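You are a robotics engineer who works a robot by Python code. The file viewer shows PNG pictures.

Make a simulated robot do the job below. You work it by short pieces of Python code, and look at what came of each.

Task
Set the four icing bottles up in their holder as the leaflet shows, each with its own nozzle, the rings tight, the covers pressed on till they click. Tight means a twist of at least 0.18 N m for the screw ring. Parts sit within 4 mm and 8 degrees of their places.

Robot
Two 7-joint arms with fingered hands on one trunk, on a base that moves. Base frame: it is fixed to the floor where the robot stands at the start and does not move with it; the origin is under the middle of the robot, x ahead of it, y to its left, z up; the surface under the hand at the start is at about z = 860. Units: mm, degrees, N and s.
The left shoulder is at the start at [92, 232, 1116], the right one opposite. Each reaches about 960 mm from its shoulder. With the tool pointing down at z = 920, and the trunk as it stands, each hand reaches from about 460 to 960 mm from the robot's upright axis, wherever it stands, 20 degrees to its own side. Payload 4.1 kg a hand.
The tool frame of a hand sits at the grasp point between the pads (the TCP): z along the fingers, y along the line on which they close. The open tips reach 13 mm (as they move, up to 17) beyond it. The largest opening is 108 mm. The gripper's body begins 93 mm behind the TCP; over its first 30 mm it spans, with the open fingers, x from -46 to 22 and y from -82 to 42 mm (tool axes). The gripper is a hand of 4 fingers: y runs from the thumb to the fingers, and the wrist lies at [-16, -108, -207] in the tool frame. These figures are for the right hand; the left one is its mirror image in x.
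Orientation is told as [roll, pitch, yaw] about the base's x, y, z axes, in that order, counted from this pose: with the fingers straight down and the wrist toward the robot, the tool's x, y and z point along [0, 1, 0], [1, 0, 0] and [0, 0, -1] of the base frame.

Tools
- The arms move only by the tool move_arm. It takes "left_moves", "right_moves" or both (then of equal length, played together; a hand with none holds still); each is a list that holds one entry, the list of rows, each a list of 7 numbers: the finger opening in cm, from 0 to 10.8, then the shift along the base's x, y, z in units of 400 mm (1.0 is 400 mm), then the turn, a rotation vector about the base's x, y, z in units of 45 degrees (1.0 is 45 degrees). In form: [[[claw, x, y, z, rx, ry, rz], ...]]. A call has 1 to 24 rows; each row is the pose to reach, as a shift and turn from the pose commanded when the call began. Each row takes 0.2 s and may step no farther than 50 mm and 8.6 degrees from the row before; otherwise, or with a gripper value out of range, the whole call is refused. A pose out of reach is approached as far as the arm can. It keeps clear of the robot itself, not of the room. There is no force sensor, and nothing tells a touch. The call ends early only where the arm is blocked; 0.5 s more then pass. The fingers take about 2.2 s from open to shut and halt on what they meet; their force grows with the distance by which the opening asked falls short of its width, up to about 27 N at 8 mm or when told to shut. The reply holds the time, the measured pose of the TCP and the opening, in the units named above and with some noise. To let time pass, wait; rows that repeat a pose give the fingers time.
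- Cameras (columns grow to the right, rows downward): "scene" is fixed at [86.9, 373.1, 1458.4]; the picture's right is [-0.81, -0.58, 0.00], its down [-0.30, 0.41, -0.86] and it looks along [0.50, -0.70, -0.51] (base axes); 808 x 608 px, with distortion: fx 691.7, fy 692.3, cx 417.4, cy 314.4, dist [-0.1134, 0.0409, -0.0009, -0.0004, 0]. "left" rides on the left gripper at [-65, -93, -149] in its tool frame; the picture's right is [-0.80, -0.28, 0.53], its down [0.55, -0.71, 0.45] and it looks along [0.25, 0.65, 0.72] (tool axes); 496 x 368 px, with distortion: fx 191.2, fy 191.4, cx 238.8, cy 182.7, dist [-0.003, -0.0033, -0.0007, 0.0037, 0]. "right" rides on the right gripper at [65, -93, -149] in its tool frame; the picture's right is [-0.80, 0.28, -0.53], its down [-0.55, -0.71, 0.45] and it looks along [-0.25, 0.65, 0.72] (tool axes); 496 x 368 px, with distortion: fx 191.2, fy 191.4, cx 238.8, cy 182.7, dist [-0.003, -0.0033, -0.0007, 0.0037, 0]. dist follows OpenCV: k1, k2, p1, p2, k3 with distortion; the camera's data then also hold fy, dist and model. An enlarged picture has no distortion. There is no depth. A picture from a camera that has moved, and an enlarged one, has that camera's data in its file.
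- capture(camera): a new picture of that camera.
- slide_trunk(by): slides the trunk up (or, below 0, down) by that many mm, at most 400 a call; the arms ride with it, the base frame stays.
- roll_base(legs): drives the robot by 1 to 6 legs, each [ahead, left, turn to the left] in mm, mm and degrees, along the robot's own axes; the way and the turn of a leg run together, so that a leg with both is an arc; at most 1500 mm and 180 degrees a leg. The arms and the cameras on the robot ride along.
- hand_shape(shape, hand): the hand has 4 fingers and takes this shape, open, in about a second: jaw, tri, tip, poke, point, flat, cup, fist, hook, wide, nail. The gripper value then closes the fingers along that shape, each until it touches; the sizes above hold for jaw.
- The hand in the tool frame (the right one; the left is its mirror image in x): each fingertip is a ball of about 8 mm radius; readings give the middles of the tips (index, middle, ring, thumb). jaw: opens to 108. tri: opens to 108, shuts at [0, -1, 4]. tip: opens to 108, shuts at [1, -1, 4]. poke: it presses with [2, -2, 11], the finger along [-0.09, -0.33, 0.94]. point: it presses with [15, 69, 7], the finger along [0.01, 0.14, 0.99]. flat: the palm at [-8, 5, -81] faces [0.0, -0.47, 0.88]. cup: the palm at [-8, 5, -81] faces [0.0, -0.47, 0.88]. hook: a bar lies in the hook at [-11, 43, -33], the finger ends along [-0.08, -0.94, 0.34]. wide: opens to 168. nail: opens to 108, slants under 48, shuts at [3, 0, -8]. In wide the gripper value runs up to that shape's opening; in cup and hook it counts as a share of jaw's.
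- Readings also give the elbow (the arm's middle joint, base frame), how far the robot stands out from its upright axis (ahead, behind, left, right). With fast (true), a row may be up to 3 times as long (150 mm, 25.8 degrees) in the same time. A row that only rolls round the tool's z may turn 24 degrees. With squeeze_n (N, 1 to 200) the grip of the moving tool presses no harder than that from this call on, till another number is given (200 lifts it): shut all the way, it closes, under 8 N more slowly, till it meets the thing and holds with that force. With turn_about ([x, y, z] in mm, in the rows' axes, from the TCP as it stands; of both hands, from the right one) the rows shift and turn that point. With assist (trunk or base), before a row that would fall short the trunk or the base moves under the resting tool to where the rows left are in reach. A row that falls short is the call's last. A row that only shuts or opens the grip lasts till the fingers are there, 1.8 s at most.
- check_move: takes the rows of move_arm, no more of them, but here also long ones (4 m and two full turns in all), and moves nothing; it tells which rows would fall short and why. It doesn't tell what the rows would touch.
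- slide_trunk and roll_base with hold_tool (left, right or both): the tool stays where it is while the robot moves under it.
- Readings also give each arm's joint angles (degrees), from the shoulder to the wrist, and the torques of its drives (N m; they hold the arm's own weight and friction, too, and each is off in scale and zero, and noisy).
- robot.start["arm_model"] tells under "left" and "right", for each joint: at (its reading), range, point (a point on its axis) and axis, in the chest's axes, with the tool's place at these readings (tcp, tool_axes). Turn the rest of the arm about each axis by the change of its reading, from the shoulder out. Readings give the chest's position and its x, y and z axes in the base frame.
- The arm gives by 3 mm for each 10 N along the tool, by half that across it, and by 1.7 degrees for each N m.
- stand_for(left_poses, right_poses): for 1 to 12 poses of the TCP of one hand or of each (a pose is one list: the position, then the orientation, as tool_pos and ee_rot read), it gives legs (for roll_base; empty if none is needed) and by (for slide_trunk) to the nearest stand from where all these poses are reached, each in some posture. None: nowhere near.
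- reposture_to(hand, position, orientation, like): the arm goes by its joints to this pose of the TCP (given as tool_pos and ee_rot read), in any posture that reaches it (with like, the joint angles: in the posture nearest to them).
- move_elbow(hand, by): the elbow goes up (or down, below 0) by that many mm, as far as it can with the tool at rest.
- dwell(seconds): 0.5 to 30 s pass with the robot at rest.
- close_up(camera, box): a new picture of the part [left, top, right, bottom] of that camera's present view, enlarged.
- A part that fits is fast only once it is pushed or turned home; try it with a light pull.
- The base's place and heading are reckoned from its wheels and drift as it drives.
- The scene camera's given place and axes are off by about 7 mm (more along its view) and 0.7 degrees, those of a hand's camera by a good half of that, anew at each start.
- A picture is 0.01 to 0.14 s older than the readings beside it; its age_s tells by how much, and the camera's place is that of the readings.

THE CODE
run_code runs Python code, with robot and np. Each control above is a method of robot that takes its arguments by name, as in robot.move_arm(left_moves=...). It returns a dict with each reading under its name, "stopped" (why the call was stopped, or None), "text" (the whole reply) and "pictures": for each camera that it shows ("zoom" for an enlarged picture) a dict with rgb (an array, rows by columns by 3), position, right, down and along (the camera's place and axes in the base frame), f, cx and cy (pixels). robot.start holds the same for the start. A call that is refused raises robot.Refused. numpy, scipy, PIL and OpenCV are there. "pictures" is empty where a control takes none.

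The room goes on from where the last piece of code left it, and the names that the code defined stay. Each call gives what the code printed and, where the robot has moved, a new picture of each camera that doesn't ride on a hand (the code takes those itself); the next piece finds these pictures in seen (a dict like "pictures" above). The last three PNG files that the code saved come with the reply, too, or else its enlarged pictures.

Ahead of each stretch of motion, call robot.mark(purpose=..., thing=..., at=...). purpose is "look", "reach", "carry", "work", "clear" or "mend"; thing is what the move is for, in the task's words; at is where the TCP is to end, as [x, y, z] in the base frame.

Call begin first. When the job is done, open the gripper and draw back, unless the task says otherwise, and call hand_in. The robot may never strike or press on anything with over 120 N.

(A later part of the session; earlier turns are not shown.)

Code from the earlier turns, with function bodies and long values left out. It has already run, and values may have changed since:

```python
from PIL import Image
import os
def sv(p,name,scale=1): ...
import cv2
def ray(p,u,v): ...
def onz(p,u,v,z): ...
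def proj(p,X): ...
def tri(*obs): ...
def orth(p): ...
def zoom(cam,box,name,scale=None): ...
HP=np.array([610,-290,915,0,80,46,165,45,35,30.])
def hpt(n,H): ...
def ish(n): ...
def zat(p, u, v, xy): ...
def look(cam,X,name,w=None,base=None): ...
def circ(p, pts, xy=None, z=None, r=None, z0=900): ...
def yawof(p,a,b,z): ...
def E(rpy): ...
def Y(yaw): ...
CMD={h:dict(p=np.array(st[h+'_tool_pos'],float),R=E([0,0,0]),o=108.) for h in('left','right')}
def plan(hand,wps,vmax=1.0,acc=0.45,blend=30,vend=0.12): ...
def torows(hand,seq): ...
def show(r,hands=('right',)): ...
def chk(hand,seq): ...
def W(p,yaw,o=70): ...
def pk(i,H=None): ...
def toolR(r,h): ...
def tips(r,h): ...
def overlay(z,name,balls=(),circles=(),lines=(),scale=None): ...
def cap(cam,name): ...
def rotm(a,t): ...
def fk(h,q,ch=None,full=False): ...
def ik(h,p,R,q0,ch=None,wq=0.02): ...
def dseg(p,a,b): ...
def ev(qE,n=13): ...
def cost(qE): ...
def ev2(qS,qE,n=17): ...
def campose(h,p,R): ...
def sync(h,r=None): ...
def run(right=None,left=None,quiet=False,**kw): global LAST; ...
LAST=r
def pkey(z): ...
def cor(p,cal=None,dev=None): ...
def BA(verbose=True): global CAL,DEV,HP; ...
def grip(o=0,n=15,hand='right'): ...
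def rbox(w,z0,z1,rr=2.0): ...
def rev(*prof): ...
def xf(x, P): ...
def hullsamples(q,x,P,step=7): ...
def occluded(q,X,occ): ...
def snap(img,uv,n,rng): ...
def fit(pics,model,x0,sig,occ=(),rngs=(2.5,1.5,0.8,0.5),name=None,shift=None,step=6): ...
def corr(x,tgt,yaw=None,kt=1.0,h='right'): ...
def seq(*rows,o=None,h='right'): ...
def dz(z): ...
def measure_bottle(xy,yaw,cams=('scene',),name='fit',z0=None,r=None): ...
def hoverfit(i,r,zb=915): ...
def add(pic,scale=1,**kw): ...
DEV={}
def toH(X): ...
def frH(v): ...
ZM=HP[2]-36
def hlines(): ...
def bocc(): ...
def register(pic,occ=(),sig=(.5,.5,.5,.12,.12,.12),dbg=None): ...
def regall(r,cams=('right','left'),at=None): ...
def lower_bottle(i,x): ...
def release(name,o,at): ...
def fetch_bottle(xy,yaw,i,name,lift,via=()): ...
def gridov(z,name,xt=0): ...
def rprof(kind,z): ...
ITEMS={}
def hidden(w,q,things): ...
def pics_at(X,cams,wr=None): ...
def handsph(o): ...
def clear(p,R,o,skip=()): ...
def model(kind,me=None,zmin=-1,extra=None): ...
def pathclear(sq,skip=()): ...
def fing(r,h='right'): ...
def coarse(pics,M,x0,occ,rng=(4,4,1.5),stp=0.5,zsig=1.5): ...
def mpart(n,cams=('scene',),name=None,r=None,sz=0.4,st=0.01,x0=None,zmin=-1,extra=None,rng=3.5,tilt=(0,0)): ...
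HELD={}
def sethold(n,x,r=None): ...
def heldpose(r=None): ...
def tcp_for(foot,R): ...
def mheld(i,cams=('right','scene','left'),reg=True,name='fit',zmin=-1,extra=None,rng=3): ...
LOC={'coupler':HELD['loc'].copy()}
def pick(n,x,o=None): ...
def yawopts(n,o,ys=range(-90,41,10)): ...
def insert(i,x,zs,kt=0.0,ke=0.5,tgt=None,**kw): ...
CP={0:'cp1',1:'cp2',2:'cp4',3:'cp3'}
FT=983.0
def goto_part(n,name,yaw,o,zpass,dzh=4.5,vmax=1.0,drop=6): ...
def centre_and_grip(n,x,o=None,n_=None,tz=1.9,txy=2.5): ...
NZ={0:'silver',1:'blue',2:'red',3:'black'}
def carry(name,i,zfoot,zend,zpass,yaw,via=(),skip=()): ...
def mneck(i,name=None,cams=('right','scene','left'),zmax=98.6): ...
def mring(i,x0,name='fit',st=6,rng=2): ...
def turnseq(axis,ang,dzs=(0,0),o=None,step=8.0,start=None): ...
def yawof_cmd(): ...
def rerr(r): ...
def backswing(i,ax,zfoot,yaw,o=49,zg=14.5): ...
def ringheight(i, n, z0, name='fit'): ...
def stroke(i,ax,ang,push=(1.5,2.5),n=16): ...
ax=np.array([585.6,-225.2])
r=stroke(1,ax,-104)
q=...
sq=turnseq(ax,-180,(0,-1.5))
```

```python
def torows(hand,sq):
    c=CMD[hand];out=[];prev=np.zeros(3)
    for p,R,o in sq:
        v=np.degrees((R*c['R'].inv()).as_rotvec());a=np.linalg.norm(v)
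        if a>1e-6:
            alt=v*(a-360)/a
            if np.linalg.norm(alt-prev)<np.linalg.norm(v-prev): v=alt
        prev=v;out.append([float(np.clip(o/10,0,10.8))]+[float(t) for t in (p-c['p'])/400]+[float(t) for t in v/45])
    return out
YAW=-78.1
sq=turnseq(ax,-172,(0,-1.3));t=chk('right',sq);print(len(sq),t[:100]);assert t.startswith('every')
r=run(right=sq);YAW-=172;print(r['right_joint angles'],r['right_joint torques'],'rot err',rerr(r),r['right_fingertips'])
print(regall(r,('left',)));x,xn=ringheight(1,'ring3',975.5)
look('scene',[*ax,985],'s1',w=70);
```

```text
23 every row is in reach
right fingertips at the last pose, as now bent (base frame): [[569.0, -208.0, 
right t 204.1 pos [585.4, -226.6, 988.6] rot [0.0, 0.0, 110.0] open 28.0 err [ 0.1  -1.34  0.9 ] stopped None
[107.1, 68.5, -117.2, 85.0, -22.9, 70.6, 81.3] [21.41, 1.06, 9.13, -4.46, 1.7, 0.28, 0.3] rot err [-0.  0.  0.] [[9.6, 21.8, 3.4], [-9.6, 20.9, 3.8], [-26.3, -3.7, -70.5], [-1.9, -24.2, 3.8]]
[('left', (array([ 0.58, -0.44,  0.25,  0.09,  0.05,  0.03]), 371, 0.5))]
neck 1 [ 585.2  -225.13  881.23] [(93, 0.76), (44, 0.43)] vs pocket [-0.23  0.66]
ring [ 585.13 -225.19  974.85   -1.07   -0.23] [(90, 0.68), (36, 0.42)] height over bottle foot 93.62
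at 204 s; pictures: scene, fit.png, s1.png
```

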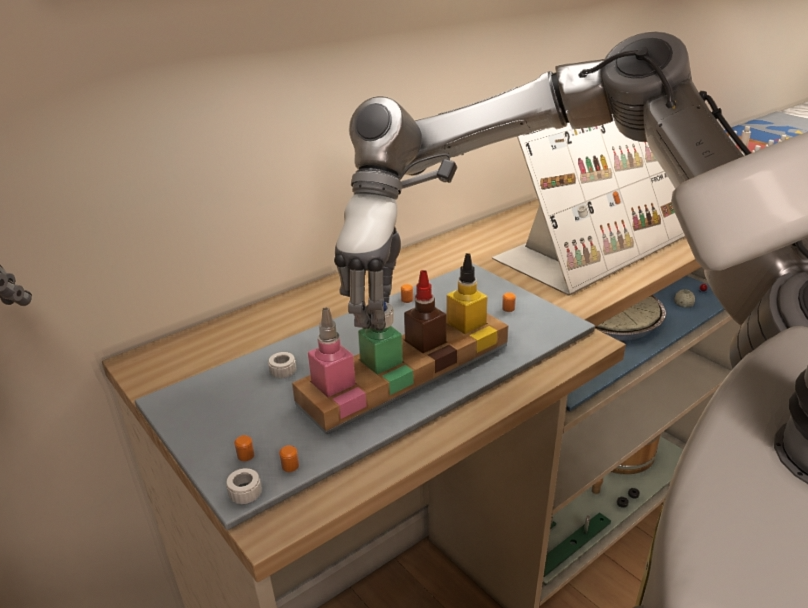

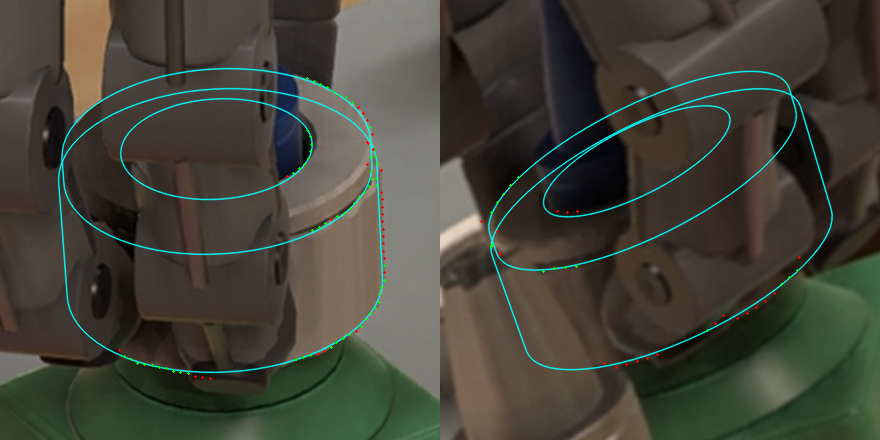

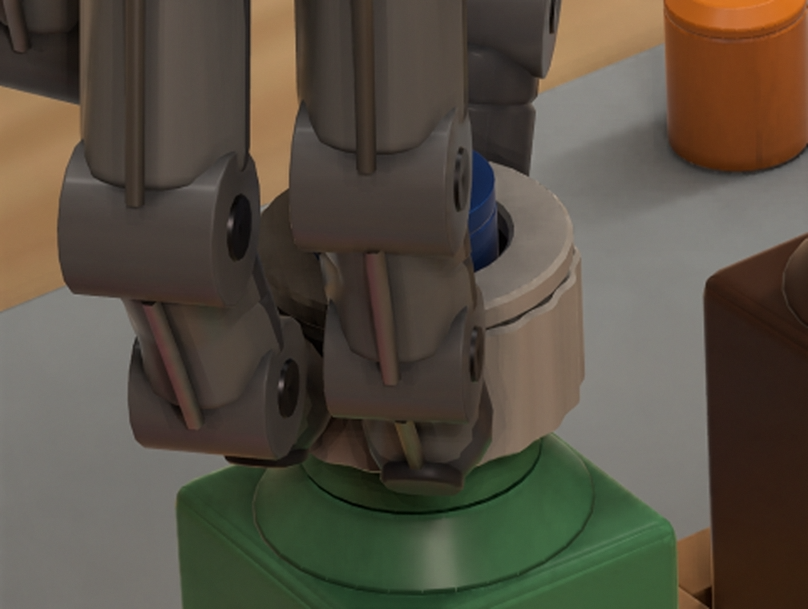

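```python
def backswing(ax,zfoot,yaw,o=46,zg=14.5,step=15):
    global YAW
    c=CMD['right'];run(right=[(c['p'],c['R'],o)],quiet=True)
    t=np.array([*ax[:2],zfoot+zg]);tot=yaw-YAW
    n=max(3,int(np.ceil((abs(tot)-22)/step))+3);w=np.full(n,float(step));w[0]=5;w[1]=10;w[-1]=7;f=np.cumsum(w)/w.sum()
    sq=[(t,Y(YAW+tot*s),o) for s in f]
    tx=chk('right',sq);assert tx.startswith('every'),tx
    r=run(right=sq);YAW=yaw;print(r['right_joint angles']);return r
ax=np.array([585.5,-225.4])
sq=turnseq(ax,-42,(0,-0.4));t=chk('right',sq);assert t.startswith('every'),t
r=run(right=sq);YAW-=42;print(r['right_joint angles'],r['right_joint torques'],'rot err',rerr(r))
r=backswing(ax,974.4,28)
print(regall(r,('left',)));x,xn=ringheight(1,'ring3',974.4)
```

```text
right t 206.0 pos [586.0, -224.4, 988.0] rot [0.2, 0.0, 67.9] open 28.2 err [0.56 0.76 0.7 ] stopped None
[114.7, 77.7, -124.8, 100.6, -30.5, 40.5, 120.6] [18.09, -1.8, 9.68, -3.66, 1.59, -0.21, 0.25] rot err [ 0.08  0.19 -0.1 ]
right t 212.8 pos [586.4, -226.1, 990.2] rot [-0.2, 0.1, 28.0] open 45.7 err [ 0.9 -0.7  1.3] stopped None
[108.4, 81.4, -104.1, 108.9, -82.1, 42.7, -159.1]
[('left', (array([ 0.47, -0.49,  0.31,  0.04, -0.12,  0.02]), 371, 0.5))]
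neck 1 [ 585.43 -224.65  881.5 ] [(91, 0.91), (43, 0.56)] vs pocket [-0.    1.14]
ring [ 585.36 -224.71  974.95    0.29    0.43] [(214, 0.83), (117, 0.68)] height over bottle foot 93.45
at 213 s; pictures: scene, fit.png
```

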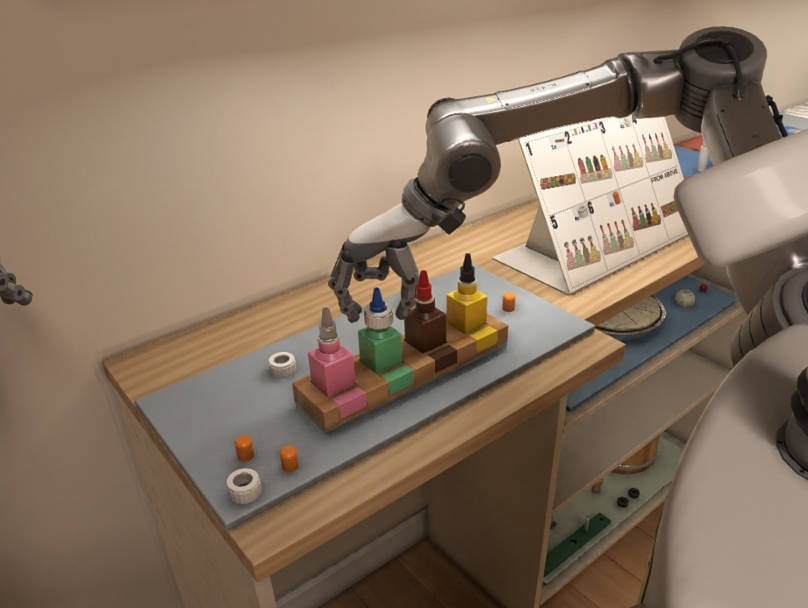

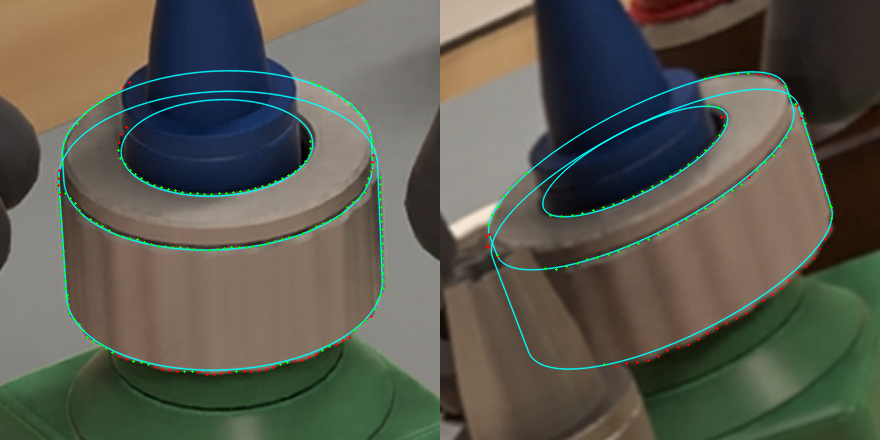

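```python
def rollseq(ang,dzs,step=14.5):
    c=CMD['right'];n=max(3,int(np.ceil((abs(ang)-20)/step))+3);w=np.full(n,float(step));w[0]=4;w[1]=9;w[-1]=7;f=np.cumsum(w)/w.sum()
    return [(c['p']+dz(dzs[0]+(dzs[1]-dzs[0])*s),Y(ang*s)*c['R'],c['o']) for s in f]
def stroke(ang,n=10,pre=0.8,step=14.5):
    global YAW
    r=grip(0,n);print(r['right_fingertips'])
    sq=rollseq(ang,(-pre,-pre+ang/360*3.0),step);t=chk('right',sq);assert t.startswith('every'),t
    r=run(right=sq);YAW+=ang;print('yaw',YAW,r['right_joint angles'],r['right_joint torques'],'rot err',rerr(r),r['right_fingertips']);return r
try:
    r=stroke(-320)
except robot.Refused as e: print('refused',e)
```

```text
right t 214.3 pos [586.6, -225.9, 989.9] rot [0.1, 0.1, 27.7] open 30.3 err [ 1.1 -0.5  1. ] stopped None
[[9.1, 21.9, 4.3], [-7.7, 21.8, 6.2], [-26.6, -7.3, -64.1], [-1.7, -25.9, 2.4]]
right t 219.6 pos [586.1, -224.9, 985.2] rot [0.2, -0.4, 67.7] open 31.6 err [ 0.6   0.5  -0.23] stopped None
yaw -292 [114.8, 77.7, -125.4, 100.9, -29.8, 39.9, 120.0] [17.71, -1.65, 8.15, -3.88, 1.18, -0.26, 0.2] rot err [ 0.45  0.03 -0.3 ] [[9.3, 21.0, 4.0], [-8.4, 22.8, 4.0], [-26.9, -4.6, -71.3], [-2.2, -24.5, 2.9]]
at 220 s; pictures: scene
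```

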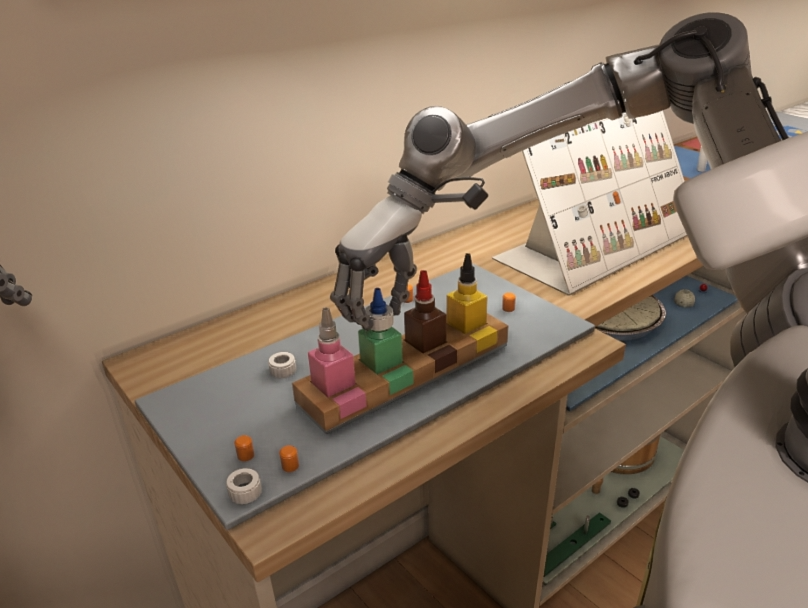

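```python
r=backswing(ax,971.8,28)
print(regall(r,('left',)));x,xn=ringheight(1,'ring3',972.2)
def holdercheck():
    z=look('scene',frH([0,0,0]),'t0',w=260);os.remove('t0.png');k=pkey(z);d=register(z,fing(LAST),sig=(2,2,2,.1,.1,.1));q=cor(z);DEV.pop(k,None);q0=cor(z)
    P=[frH([-46,117,0]),frH([-46,-117,0])];print('holder shift at both ends',[ (onz(q0,*proj(q,p)[0],HP[2])-p)[:2].round(2) for p in P],d and d[1:])
holdercheck()
```

```text
right t 226.3 pos [587.3, -225.5, 986.6] rot [-0.2, 0.0, 28.3] open 45.7 err [ 1.8 -0.1  0.3] stopped None
[107.4, 81.5, -103.1, 108.9, -82.5, 42.7, -159.1]
[('left', (array([ 0.54, -0.43,  0.3 ,  0.03, -0.04,  0.1 ]), 371, 0.52))]
neck 1 [ 585.89 -225.41  881.  ] [(86, 0.86), (41, 0.63)] vs pocket [0.46 0.38]
ring [ 585.7  -225.39  972.01    0.19   -0.07] [(212, 0.79), (110, 0.46)] height over bottle foot 91.01
holder shift at both ends [array([ 0.38, -0.04]), array([ 0.44, -0.19])] (380, 0.94)
at 226 s; pictures: scene, fit.png
```

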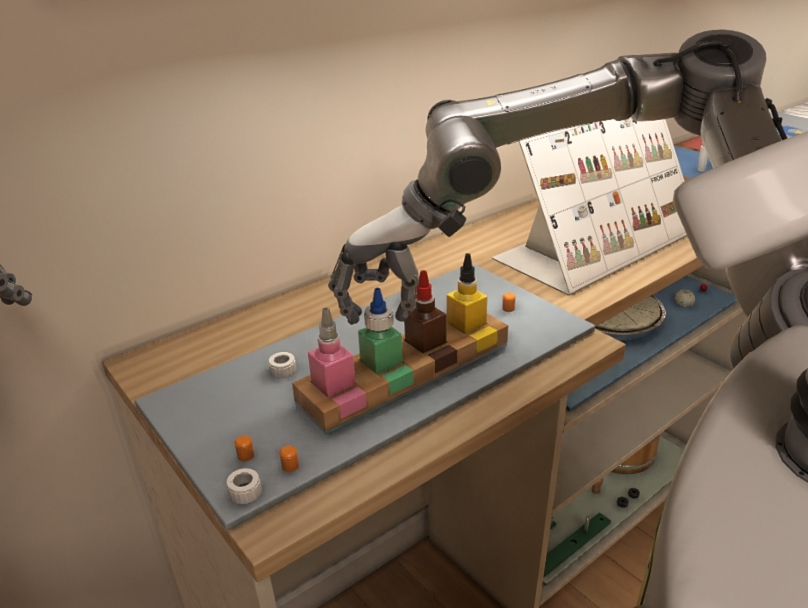

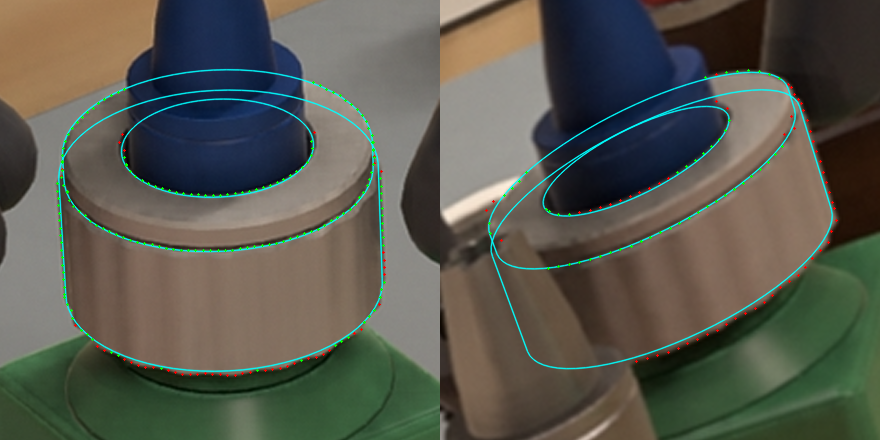

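```python
r=stroke(-320)
look('scene',[*ax,975],'s1',w=90);look('right',[*ax,980],'s2',w=130);
holdercheck()
```

```text
right t 227.8 pos [585.1, -225.1, 985.5] rot [0.1, -0.1, 28.0] open 30.4 err [-0.4  0.3 -0.8] stopped None
[[8.8, 21.1, 3.9], [-9.8, 21.3, 3.7], [-27.3, -7.8, -65.1], [-1.7, -25.8, 2.6]]
right t 233.8 pos [585.2, -225.0, 983.5] rot [0.1, -0.1, 68.2] open 29.3 err [-0.3   0.4   0.67] stopped None
yaw -292 [114.3, 77.6, -125.0, 100.7, -29.9, 40.1, 119.4] [17.83, -1.42, 8.72, -5.37, 1.08, -0.27, 0.22] rot err [0.13 0.06 0.2 ] [[9.8, 21.2, 3.8], [-8.5, 21.1, 4.5], [-27.1, -4.0, -70.9], [-1.7, -25.8, 2.6]]
holder shift at both ends [array([ 0.48, -0.05]), array([ 0.42, -0.14])] (380, 0.96)
at 234 s; pictures: scene, s1.png, s2.png
```

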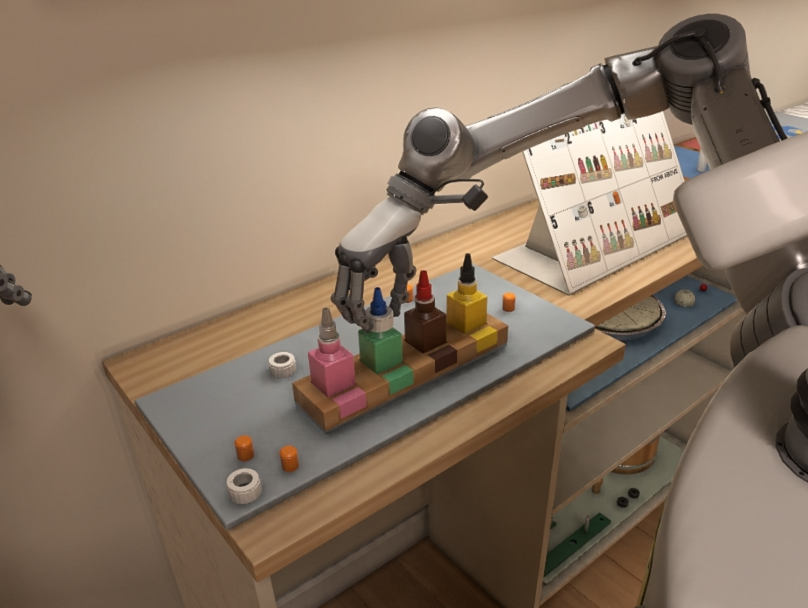

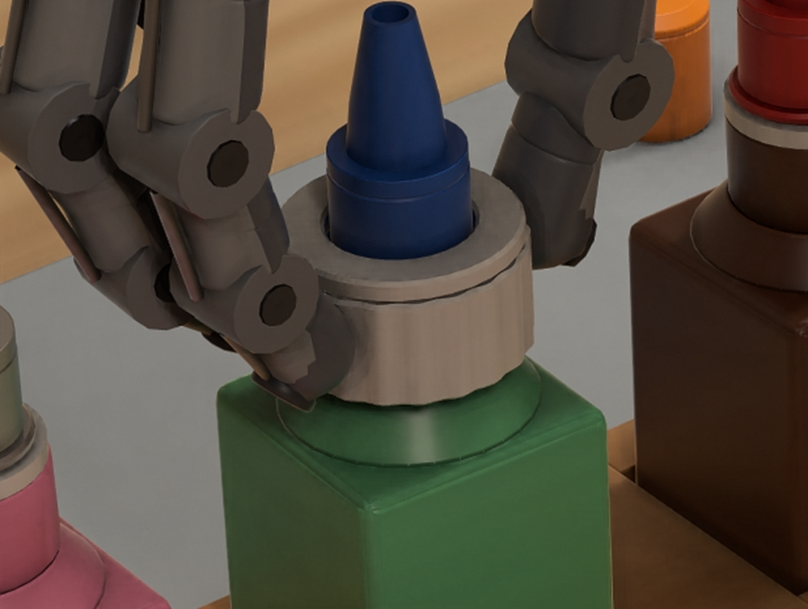

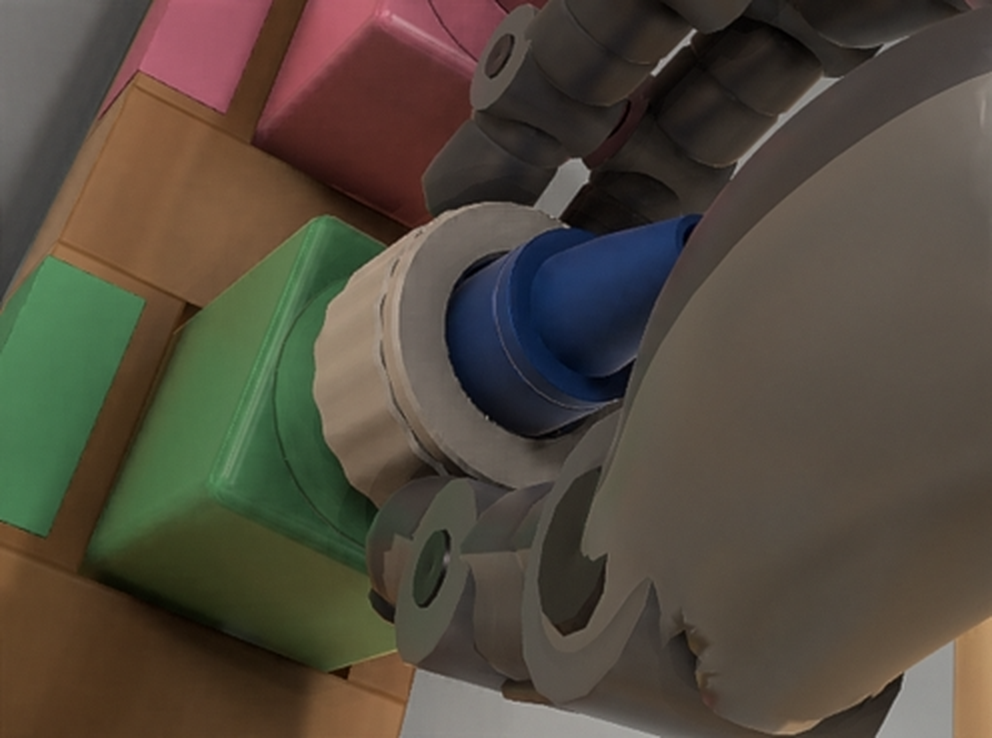

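```python
r=backswing(ax,969.3,28)
print(regall(r,('left',)));x,xn=ringheight(1,'ring3',969.4)
```

```text
right t 240.4 pos [585.9, -226.6, 984.0] rot [-0.2, -0.1, 28.0] open 46.3 err [ 0.4 -1.2  0.2] stopped None
[108.6, 81.4, -105.0, 109.0, -82.4, 41.8, -158.9]
[('left', (array([ 0.62, -0.49,  0.19,  0.03,  0.03, -0.01]), 371, 0.54))]
neck 1 [ 585.   -224.82  881.53] [(79, 0.72), (41, 0.37)] vs pocket [-0.43  0.97]
ring [ 584.99 -224.92  969.54    0.49    0.41] [(214, 0.85), (105, 0.7)] height over bottle foot 88.01
at 240 s; pictures: scene, fit.png
```

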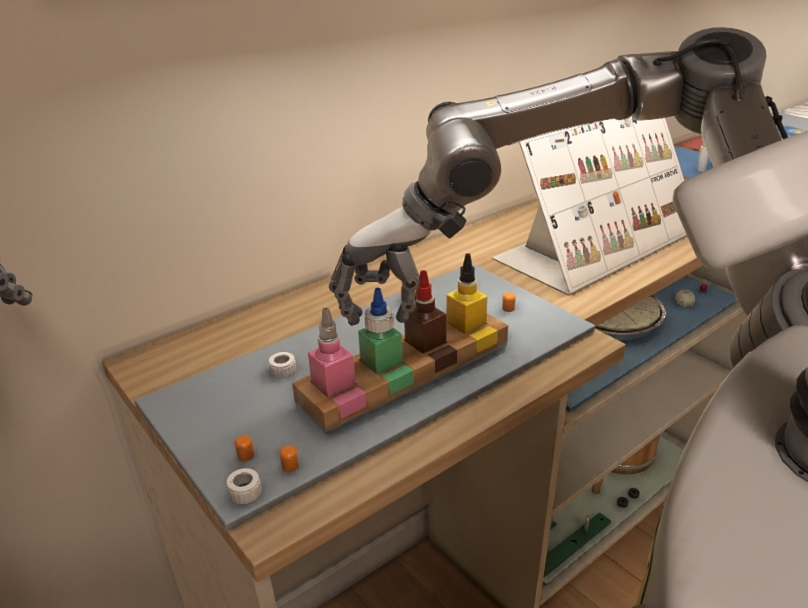

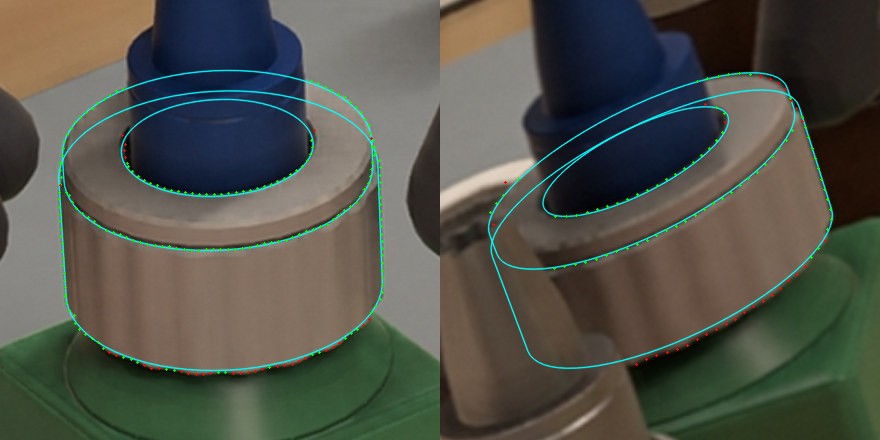

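```python
def ringcrop():
    r=LAST;X=np.array(r['right_tool_pos'])+dz(-4);z=look('right',X,'t0',base=None);os.remove('t0.png');return z
def strip(zs,name,box=(60,60,380,330)):
    Image.fromarray(np.concatenate([cv2.resize(z['rgb'][box[1]:box[3],box[0]:box[2]],None,fx=1.3,fy=1.3,interpolation=cv2.INTER_CUBIC) for z in zs],1)).save(name+'.png')
def tstep(ang):
    global YAW
    c=CMD['right'];n=int(np.ceil(abs(ang)/7.5));sq=[(c['p']+dz(ang/360*3*(k+1)/n),Y(ang*(k+1)/n)*c['R'],c['o']) for k in range(n)]
    r=run(right=sq,quiet=True);YAW+=ang;T=np.array(r['right_fingertips'])
    print('yaw',YAW,'err',np.array(r['right_tool_pos'])-CMD['right']['p'],'rot',rerr(r),'tq',r['right_joint torques'],'tips',T[[0,1,3],:2].ravel(),r['right_opening']);return r
r=grip(0,16);print(r['right_joint torques'],r['right_fingertips']);BOX=[200,160,283,222]
def rc():
    z=robot.close_up(camera='right',box=BOX)['pictures']['zoom'];z['cam']='right';return z
b=robot.capture(camera='right')['pictures']['right'];b['cam']='right';u,v=proj(cor(b),np.array(r['right_tool_pos'])+dz(-4))[0];BOX=[int(u-41),int(v-31),int(u+42),int(v+31)]
zs=[rc()]
for k in range(2):
    r=tstep(-27);zs.append(rc())
strip(zs,'s1');holdercheck()
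```

```text
right t 241.7 pos [587.3, -225.3, 983.6] rot [0.0, 0.1, 28.1] open 29.1 err [ 1.8  0.1 -0.2] stopped None
[16.86, -0.25, 9.55, -3.81, 1.07, -0.61, 0.22] [[10.3, 19.6, 4.5], [-8.8, 19.9, 3.5], [-27.2, -7.8, -61.1], [-2.1, -27.0, 3.4]]
yaw 1 err [-0.1  -0.2   0.53] rot [ 0.2 -0.2  0.3] tq [19.43, -1.41, 10.82, -4.95, 0.62, -0.49, 0.26] tips [  9.3  19.6  -9.2  19.6  -2.1 -27. ] 29.2
yaw -26 err [-0.3  -0.6   0.45] rot [ 0.14 -0.18  0.4 ] tq [19.19, -1.23, 8.98, -4.76, 0.81, 0.05, 0.39] tips [  9.9  19.8  -9.2  19.3  -2.4 -26.1] 29.3
holder shift at both ends [array([ 0.37, -0.04]), array([ 0.4 , -0.18])] (380, 0.94)
at 245 s; pictures: scene, s1.png
```

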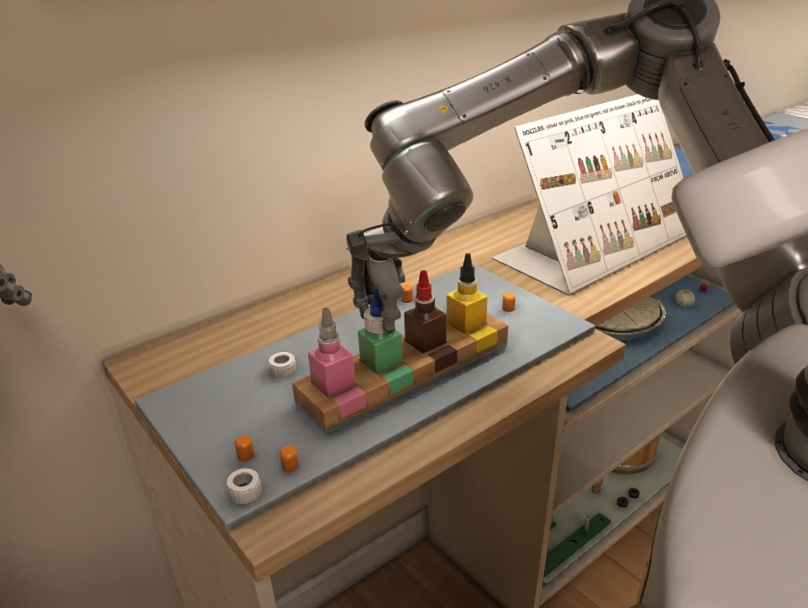

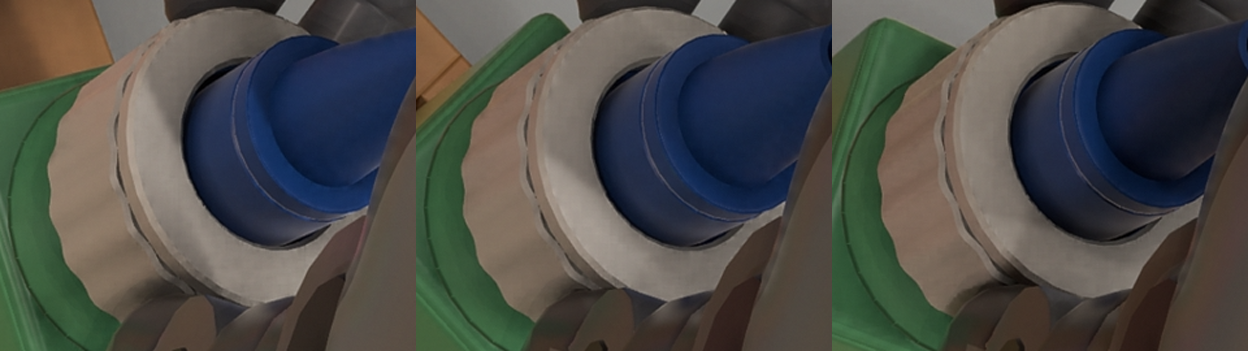

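```python
zs=[zs[-1]]
for k in range(2):
    r=tstep(-9);zs.append(rc())
strip(zs,'s1');holdercheck()
```

```text
yaw -35 err [0.2  0.   0.33] rot [-0.03 -0.22  0.6 ] tq [20.09, -0.8, 8.69, -5.01, 0.71, 0.34, 0.39] tips [  9.9  18.4  -9.2  20.7  -2.4 -26.1] 29.2
yaw -44 err [ 0.3  1.9 -0.1] rot [-0.14 -0.14  0.3 ] tq [20.32, 0.04, 7.94, -4.05, 1.11, 0.74, 0.37] tips [  9.9  18.4  -9.2  20.7  -1.1 -25.6] 29.1
holder shift at both ends [array([ 0.35, -0.05]), array([ 0.37, -0.18])] (380, 0.92)
at 247 s; pictures: scene, s1.png
```

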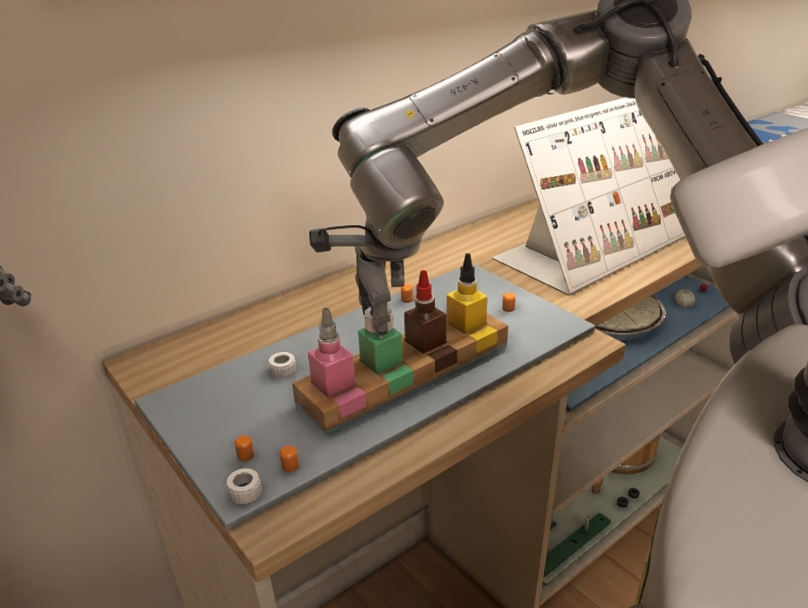

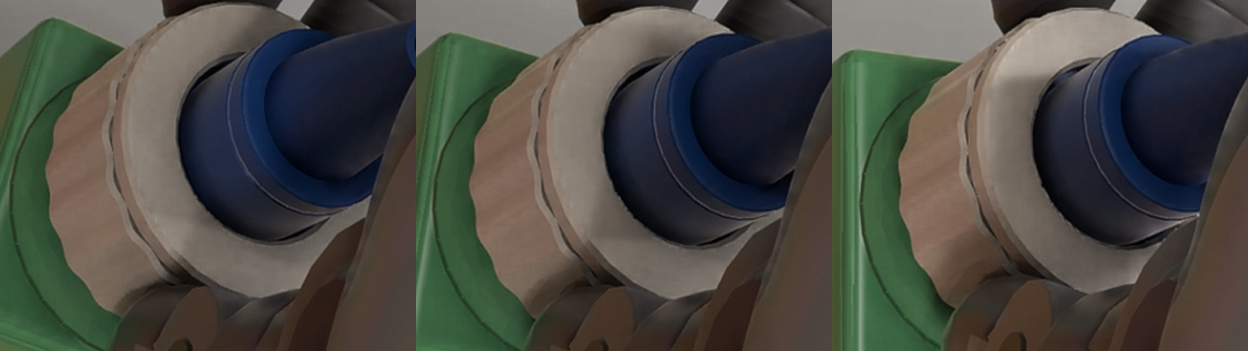

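```python
def flutephase(z,foot,N=None,dbg=False):
    """turn of the ring (world degrees, modulo the flute pitch) from the scalloped lower edge in a right-camera picture"""
    q=cor(z);im=np.sqrt(z['rgb'].astype(float)*255);yaw=np.degrees(np.arctan2(*(q['position']-foot)[[1,0]]))
    th=np.radians(np.arange(yaw-62,yaw+22,0.7));rad=[];tt=[]
    for t in th:
        d=np.array([np.cos(t),np.sin(t),0]);u=proj(q,[foot+19*d,foot+20*d]);n=u[1]-u[0];s=np.linalg.norm(n);e=snap(im,u[0],n/s,2.0*s)
        if e is not None: rad.append((e-u[0])@n/s/s);tt.append(t)
    tt=np.array(tt);rad=np.array(rad);res=[]
    for n in([N] if N else range(14,28)):
        t0=tt-tt.mean();A=np.c_[np.cos(n*tt),np.sin(n*tt),np.ones_like(tt),t0,t0**2];w=np.ones_like(tt)
        for _ in range(4):
            co=np.linalg.lstsq(A*w[:,None],rad*w,rcond=None)[0];e=rad-A@co;w=1/np.sqrt(1+(e/0.1)**2)
        res.append((round(float(np.median(np.abs(e))),3),n,round(float(np.hypot(*co[:2])),2),round(float(np.degrees(np.arctan2(co[1],co[0]))/n%(360/n)),1)))
    return sorted(res)[0]
def ringfit1(z,x0):
    M=model('ring','ring3');occ=fing(LAST)[:0]
    M=[(P,(lambda X,w,q,x,k=k:k(X,w,q,x) and (w-x[:3])[:2]@np.array([[0.87,-0.5],[0.5,0.87]]).T@((q['position']-x[:3])[:2]/np.linalg.norm((q['position']-x[:3])[:2]))>-30)) for P,k in M]
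    x=coarse([z],M,[*x0,0,0,0],occ,(3,3,0));x,info=fit([z],M,x,[1.5,1.5,.01,.01,.01,.01],occ=occ,rngs=(1,.6,.5),step=5);return x[:3]
for z in zs:
    f=ringfit1(z,[585.5,-225.2,969.1]);print(f,flutephase(z,f),flutephase(z,f,20))
```

```text
[ 583.18 -224.43  969.1 ] (0.01, 20, 0.25, 13.8) (0.01, 20, 0.25, 13.8)
[ 584.   -224.17  969.1 ] (0.012, 20, 0.25, 9.9) (0.012, 20, 0.25, 9.9)
[ 583.1  -224.96  969.1 ] (0.008, 20, 0.25, 8.9) (0.008, 20, 0.25, 8.9)
at 247 s; pictures: none, as the robot has not moved
```

```python
def ph():
    z=rc();f=ringfit1(z,[*ax,969.1]);p=flutephase(z,f,20);print('   ring at',f[:2],'flute phase',p[3],'q',p[0],p[2]);return z
r=grip(0,40);print(r['right_joint torques'],r['right_fingertips'],rerr(r));zs=[ph()]
for k in range(2):
    r=tstep(-8);zs.append(ph())
strip(zs,'s1');holdercheck()
```

```text
right t 247.6 pos [585.6, -223.5, 983.2] rot [0.0, -0.2, -43.7] open 25.4 err [0.1 1.9 0. ] stopped None
[19.7, 0.77, 8.39, -4.28, 1.08, 0.64, 0.42] [[9.9, 18.4, 4.1], [-10.6, 21.3, 3.6], [-26.8, -3.9, -71.3], [-1.5, -23.5, 3.1]] [-0.14 -0.14  0.3 ]
   ring at [ 583.06 -225.34] flute phase 8.8 q 0.009 0.25
yaw -52 err [0.9  0.4  0.37] rot [-0.31 -0.25  0.6 ] tq [20.01, 0.89, 7.72, -3.51, 1.25, 1.0, 0.48] tips [  9.9  18.4  -9.4  21.2  -1.4 -24.2] 25.1
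   ring at [ 585.45 -225.93] flute phase 3.2 q 0.008 0.25
yaw -60 err [ 0.4  -0.4  -0.07] rot [ 0.05 -0.09  0.7 ] tq [19.81, 0.21, 7.09, -4.45, 1.7, 1.23, 0.51] tips [  9.9  18.4  -8.7  22.2  -2.1 -23.6] 25.0
   ring at [ 585.2  -226.45] flute phase 17.7 q 0.011 0.24
holder shift at both ends [array([ 0.42, -0.05]), array([ 0.3 , -0.12])] (380, 0.97)
at 249 s; pictures: scene, s1.png
```

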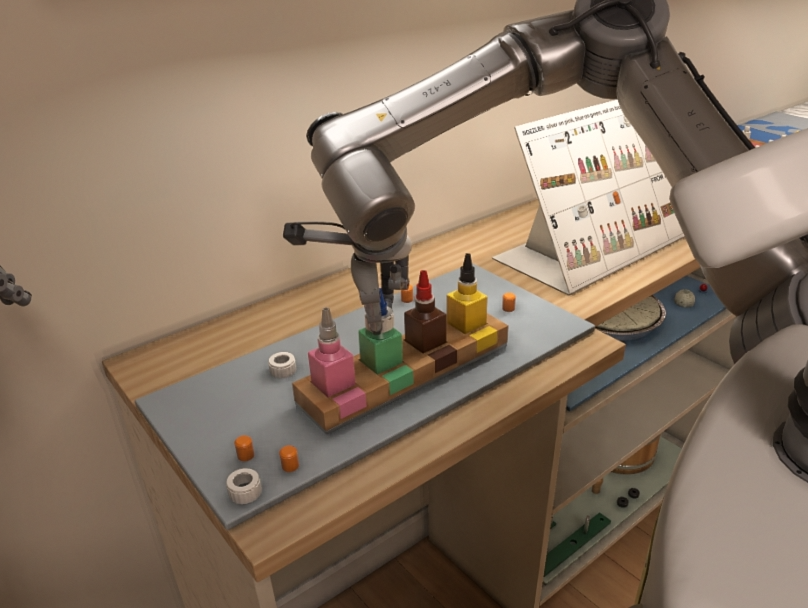

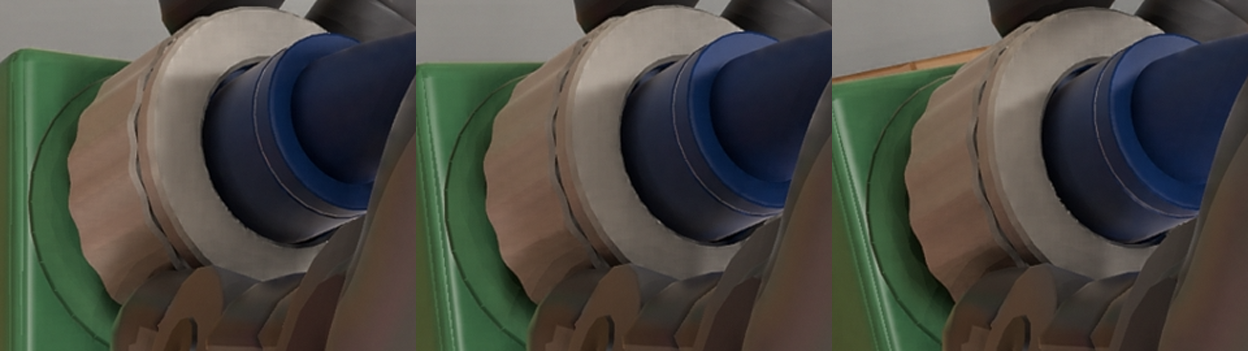

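```python
ITEMS['ring3']=('ring',np.array([585.5,-225.5,969.1]));ITEMS['blue']=('nozzle',np.array([585.5,-225.5,FT]))
ITEMS['ring2']=('ring',np.array([721.6,-166.4,ZM]))
print(yawopts('ring2',52,range(-50,21,5)))
release('screw ring',47,[585,-225,1050])
x=goto_part('ring2','screw ring',-32,52,1050)
print(regall(LAST,('left',)))
xr,xn=ringheight(1,'ring3',969.2,name='fit2')
```

```text
[(-50, 29.6, 'silver'), (-45, 25.4, 'silver'), (-40, 21.6, 'silver'), (-35, 18.6, 'silver'), (-30, 14.3, 'silver'), (-25, 11.0, 'silver'), (-20, 9.2, 'silver'), (-15, 8.7, 'silver'), (-10, 9.5, 'silver'), (-5, 11.6, 'silver'), (0, 15.2, 'silver'), (5, 15.5, 'blue'), (10, 11.1, 'silver'), (15, 2.8, 'silver'), (20, -3.8, 'silver')]
clear ((17.8, 'blue'), 0) (17.1, 'silver')
right t 254.1 pos [721.0, -165.3, 893.1] rot [0.0, 0.2, -32.1] open 51.8 err [-0.42  0.63 -0.91] stopped None
[106.4, 45.9, -109.1, 82.5, -102.7, 66.3, -84.7]
ring2 [ 722.04 -166.84  874.21] [(312, 0.68)] moved [ 0.44 -0.44 -0.  ]
[('left', (array([ 0.36, -0.46,  0.45,  0.08, -0.12,  0.07]), 371, 0.47))]
neck 1 [ 585.54 -224.92  881.38] [(58, 0.83), (36, 0.42)] vs pocket [0.1  0.87]
ring [ 585.46 -224.98  969.27    0.36    0.29] [(211, 0.78), (105, 0.6)] height over bottle foot 87.89
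at 254 s; pictures: scene, fit.png, fit2.png
```

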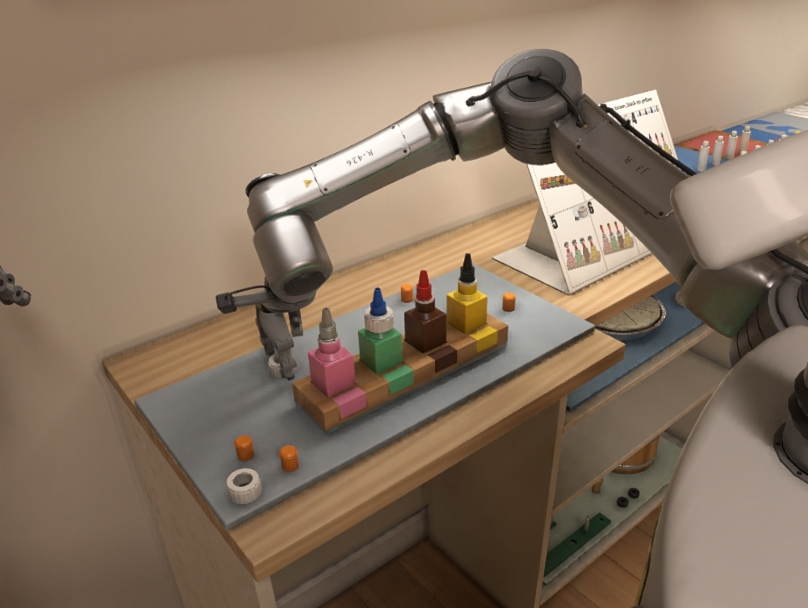

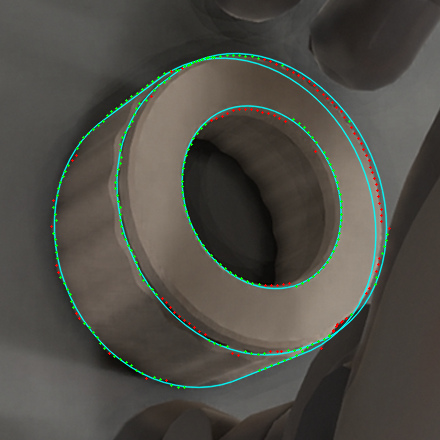

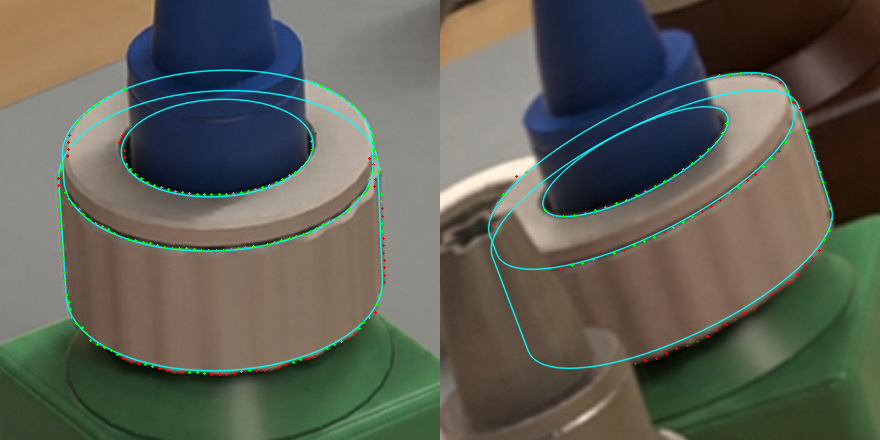

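```python
LOC['ring']=np.array([-0.6,-0.3,15])
r=pick('ring2',x,o=48)
assert r['right_opening']>25
r=carry('screw ring',0,988.5,969,1038,32,skip=('silver',));YAW=32
def ringalign(i):
    print(regall(LAST));xn=mneck(i,name='fit2');ITEMS['b%d'%i]=('neck',np.array([*xn[:2],881.3]))
    f,t=heldpose();n=HELD['n'];ITEMS[n]=(ITEMS[n][0],f)
    x,info=mpart(n,('right','scene','left'),name='fit',sz=1.2,st=2.5,tilt=t,rng=3);ITEMS[n]=(ITEMS[n][0],x[:3].copy())
    hole=xf(x,np.array([[0,0,17.]]))[0];print('ring',x[:5],info,'hole offset',hole[:2]-xn[:2]);return x,hole[:2]-xn[:2]
x,off=ringalign(0)
```

```text
right t 255.0 pos [722.3, -167.2, 889.0] rot [0.0, 0.2, -32.1] open 47.1 err [ 0.29 -0.6  -0.7 ] stopped None
left over [-0.44  0.83  0.51]
right t 256.3 pos [722.3, -167.4, 889.1] rot [0.0, 0.2, -32.1] open 32.8 err [ 0.29 -0.8  -0.6 ] stopped None
[[9.1, 22.0, 4.6], [-8.8, 21.4, 4.3], [-26.8, -7.1, -62.0], [-1.5, -24.8, 3.5]]
clear ((9.2, 'cp1'), 15)
right t 260.2 pos [606.1, -147.9, 1000.7] rot [-0.1, 0.1, 32.3] open 29.1 err [-0.24  1.05 -2.69] stopped None
[105.2, 71.1, -95.1, 104.1, -83.3, 46.8, -155.7] 29.1
[('right', (array([ 0.13,  0.36,  0.49, -0.04,  0.1 , -0.02]), 108, 0.85)), ('left', (array([ 0.5 , -0.34,  0.29,  0.03, -0.1 ,  0.06]), 371, 0.47))]
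neck 0 [ 606.64 -150.36  880.98] [(90, 0.44), (120, 0.75), (79, 0.46)] vs pocket [-0.45  0.5 ]
ring [ 604.77 -148.45  985.69   -0.68    0.3 ] [(184, 0.84), (155, 0.5), (105, 0.44)] hole offset [-1.78  2.11]
at 260 s; pictures: scene, fit2.png, fit.png
```

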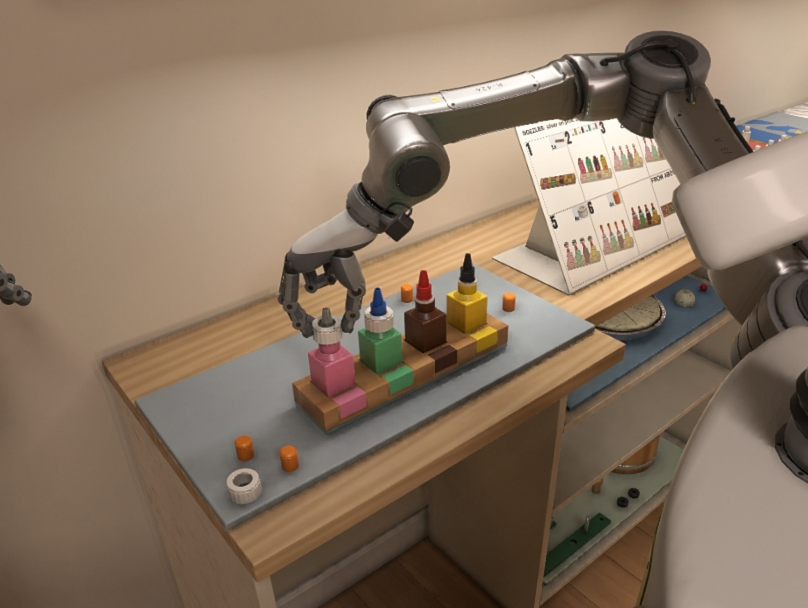

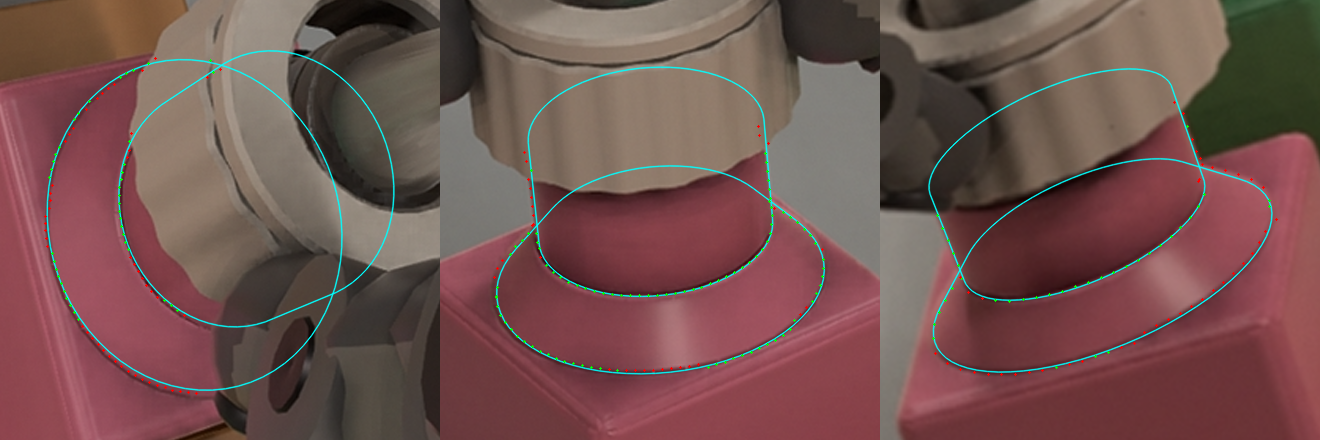

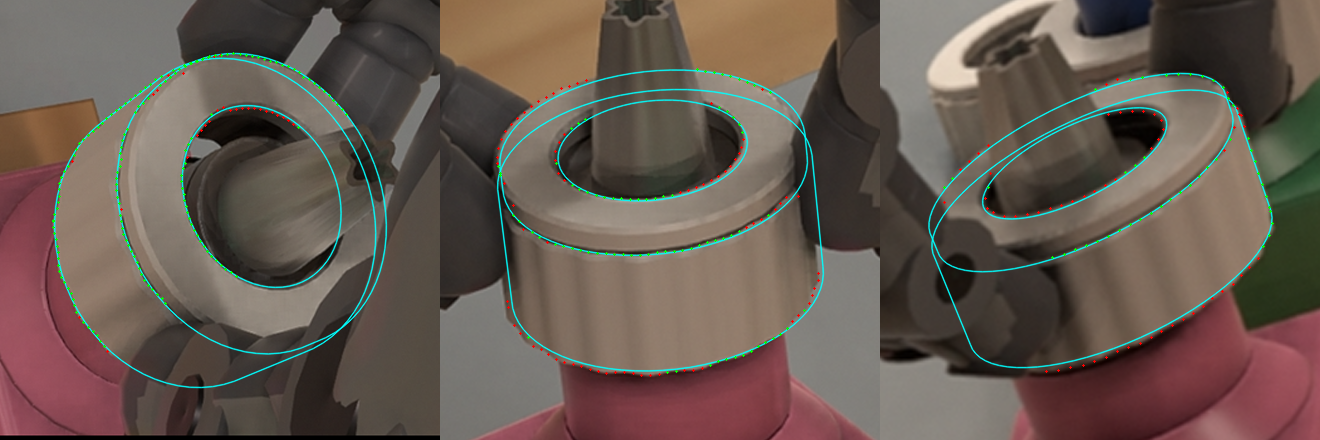

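```python
def insert(i,x,zs,kt=0.0,ke=0.5,tgt=None,**kw):
    b=ITEMS['b%d'%i][1] if tgt is None else tgt;p,R=corr(x,[*b[:2],0],None,kt=kt);sethold(HELD['n'],x)
    e0=np.array(LAST['right_tool_pos'])-CMD['right']['p'];p=p+ke*e0
    r=run(right=seq(*[(p+dz(z),R) for z in zs]),**kw);print('err change',np.array(r['right_tool_pos'])-CMD['right']['p']-e0,'torques',r['right_joint torques']);return r
r=insert(0,x,[986.6,985.6],kt=0.6,ke=0.65)
x,off=ringalign(0)
```

```text
right t 261.2 pos [608.4, -151.2, 1000.5] rot [0.5, -0.2, 32.2] open 29.1 err [ 0.4  -0.9  -1.05] stopped None
err change [ 0.64 -1.95  1.64] torques [19.96, 1.25, 9.97, -4.04, 0.99, -0.89, 0.35]
[('right', (array([ 0.74,  0.45,  0.5 , -0.05,  0.22, -0.07]), 108, 0.94)), ('left', (array([ 0.55, -0.46,  0.35,  0.02, -0.09,  0.06]), 371, 0.49))]
neck 0 [ 606.4  -150.71  880.98] [(89, 1.0), (112, 0.5), (76, 0.55)] vs pocket [-0.69  0.14]
ring [ 606.57 -150.41  985.01    0.68    0.88] [(187, 0.87), (154, 0.48), (100, 0.49)] hole offset [0.44 0.1 ]
at 261 s; pictures: scene, fit2.png, fit.png
```

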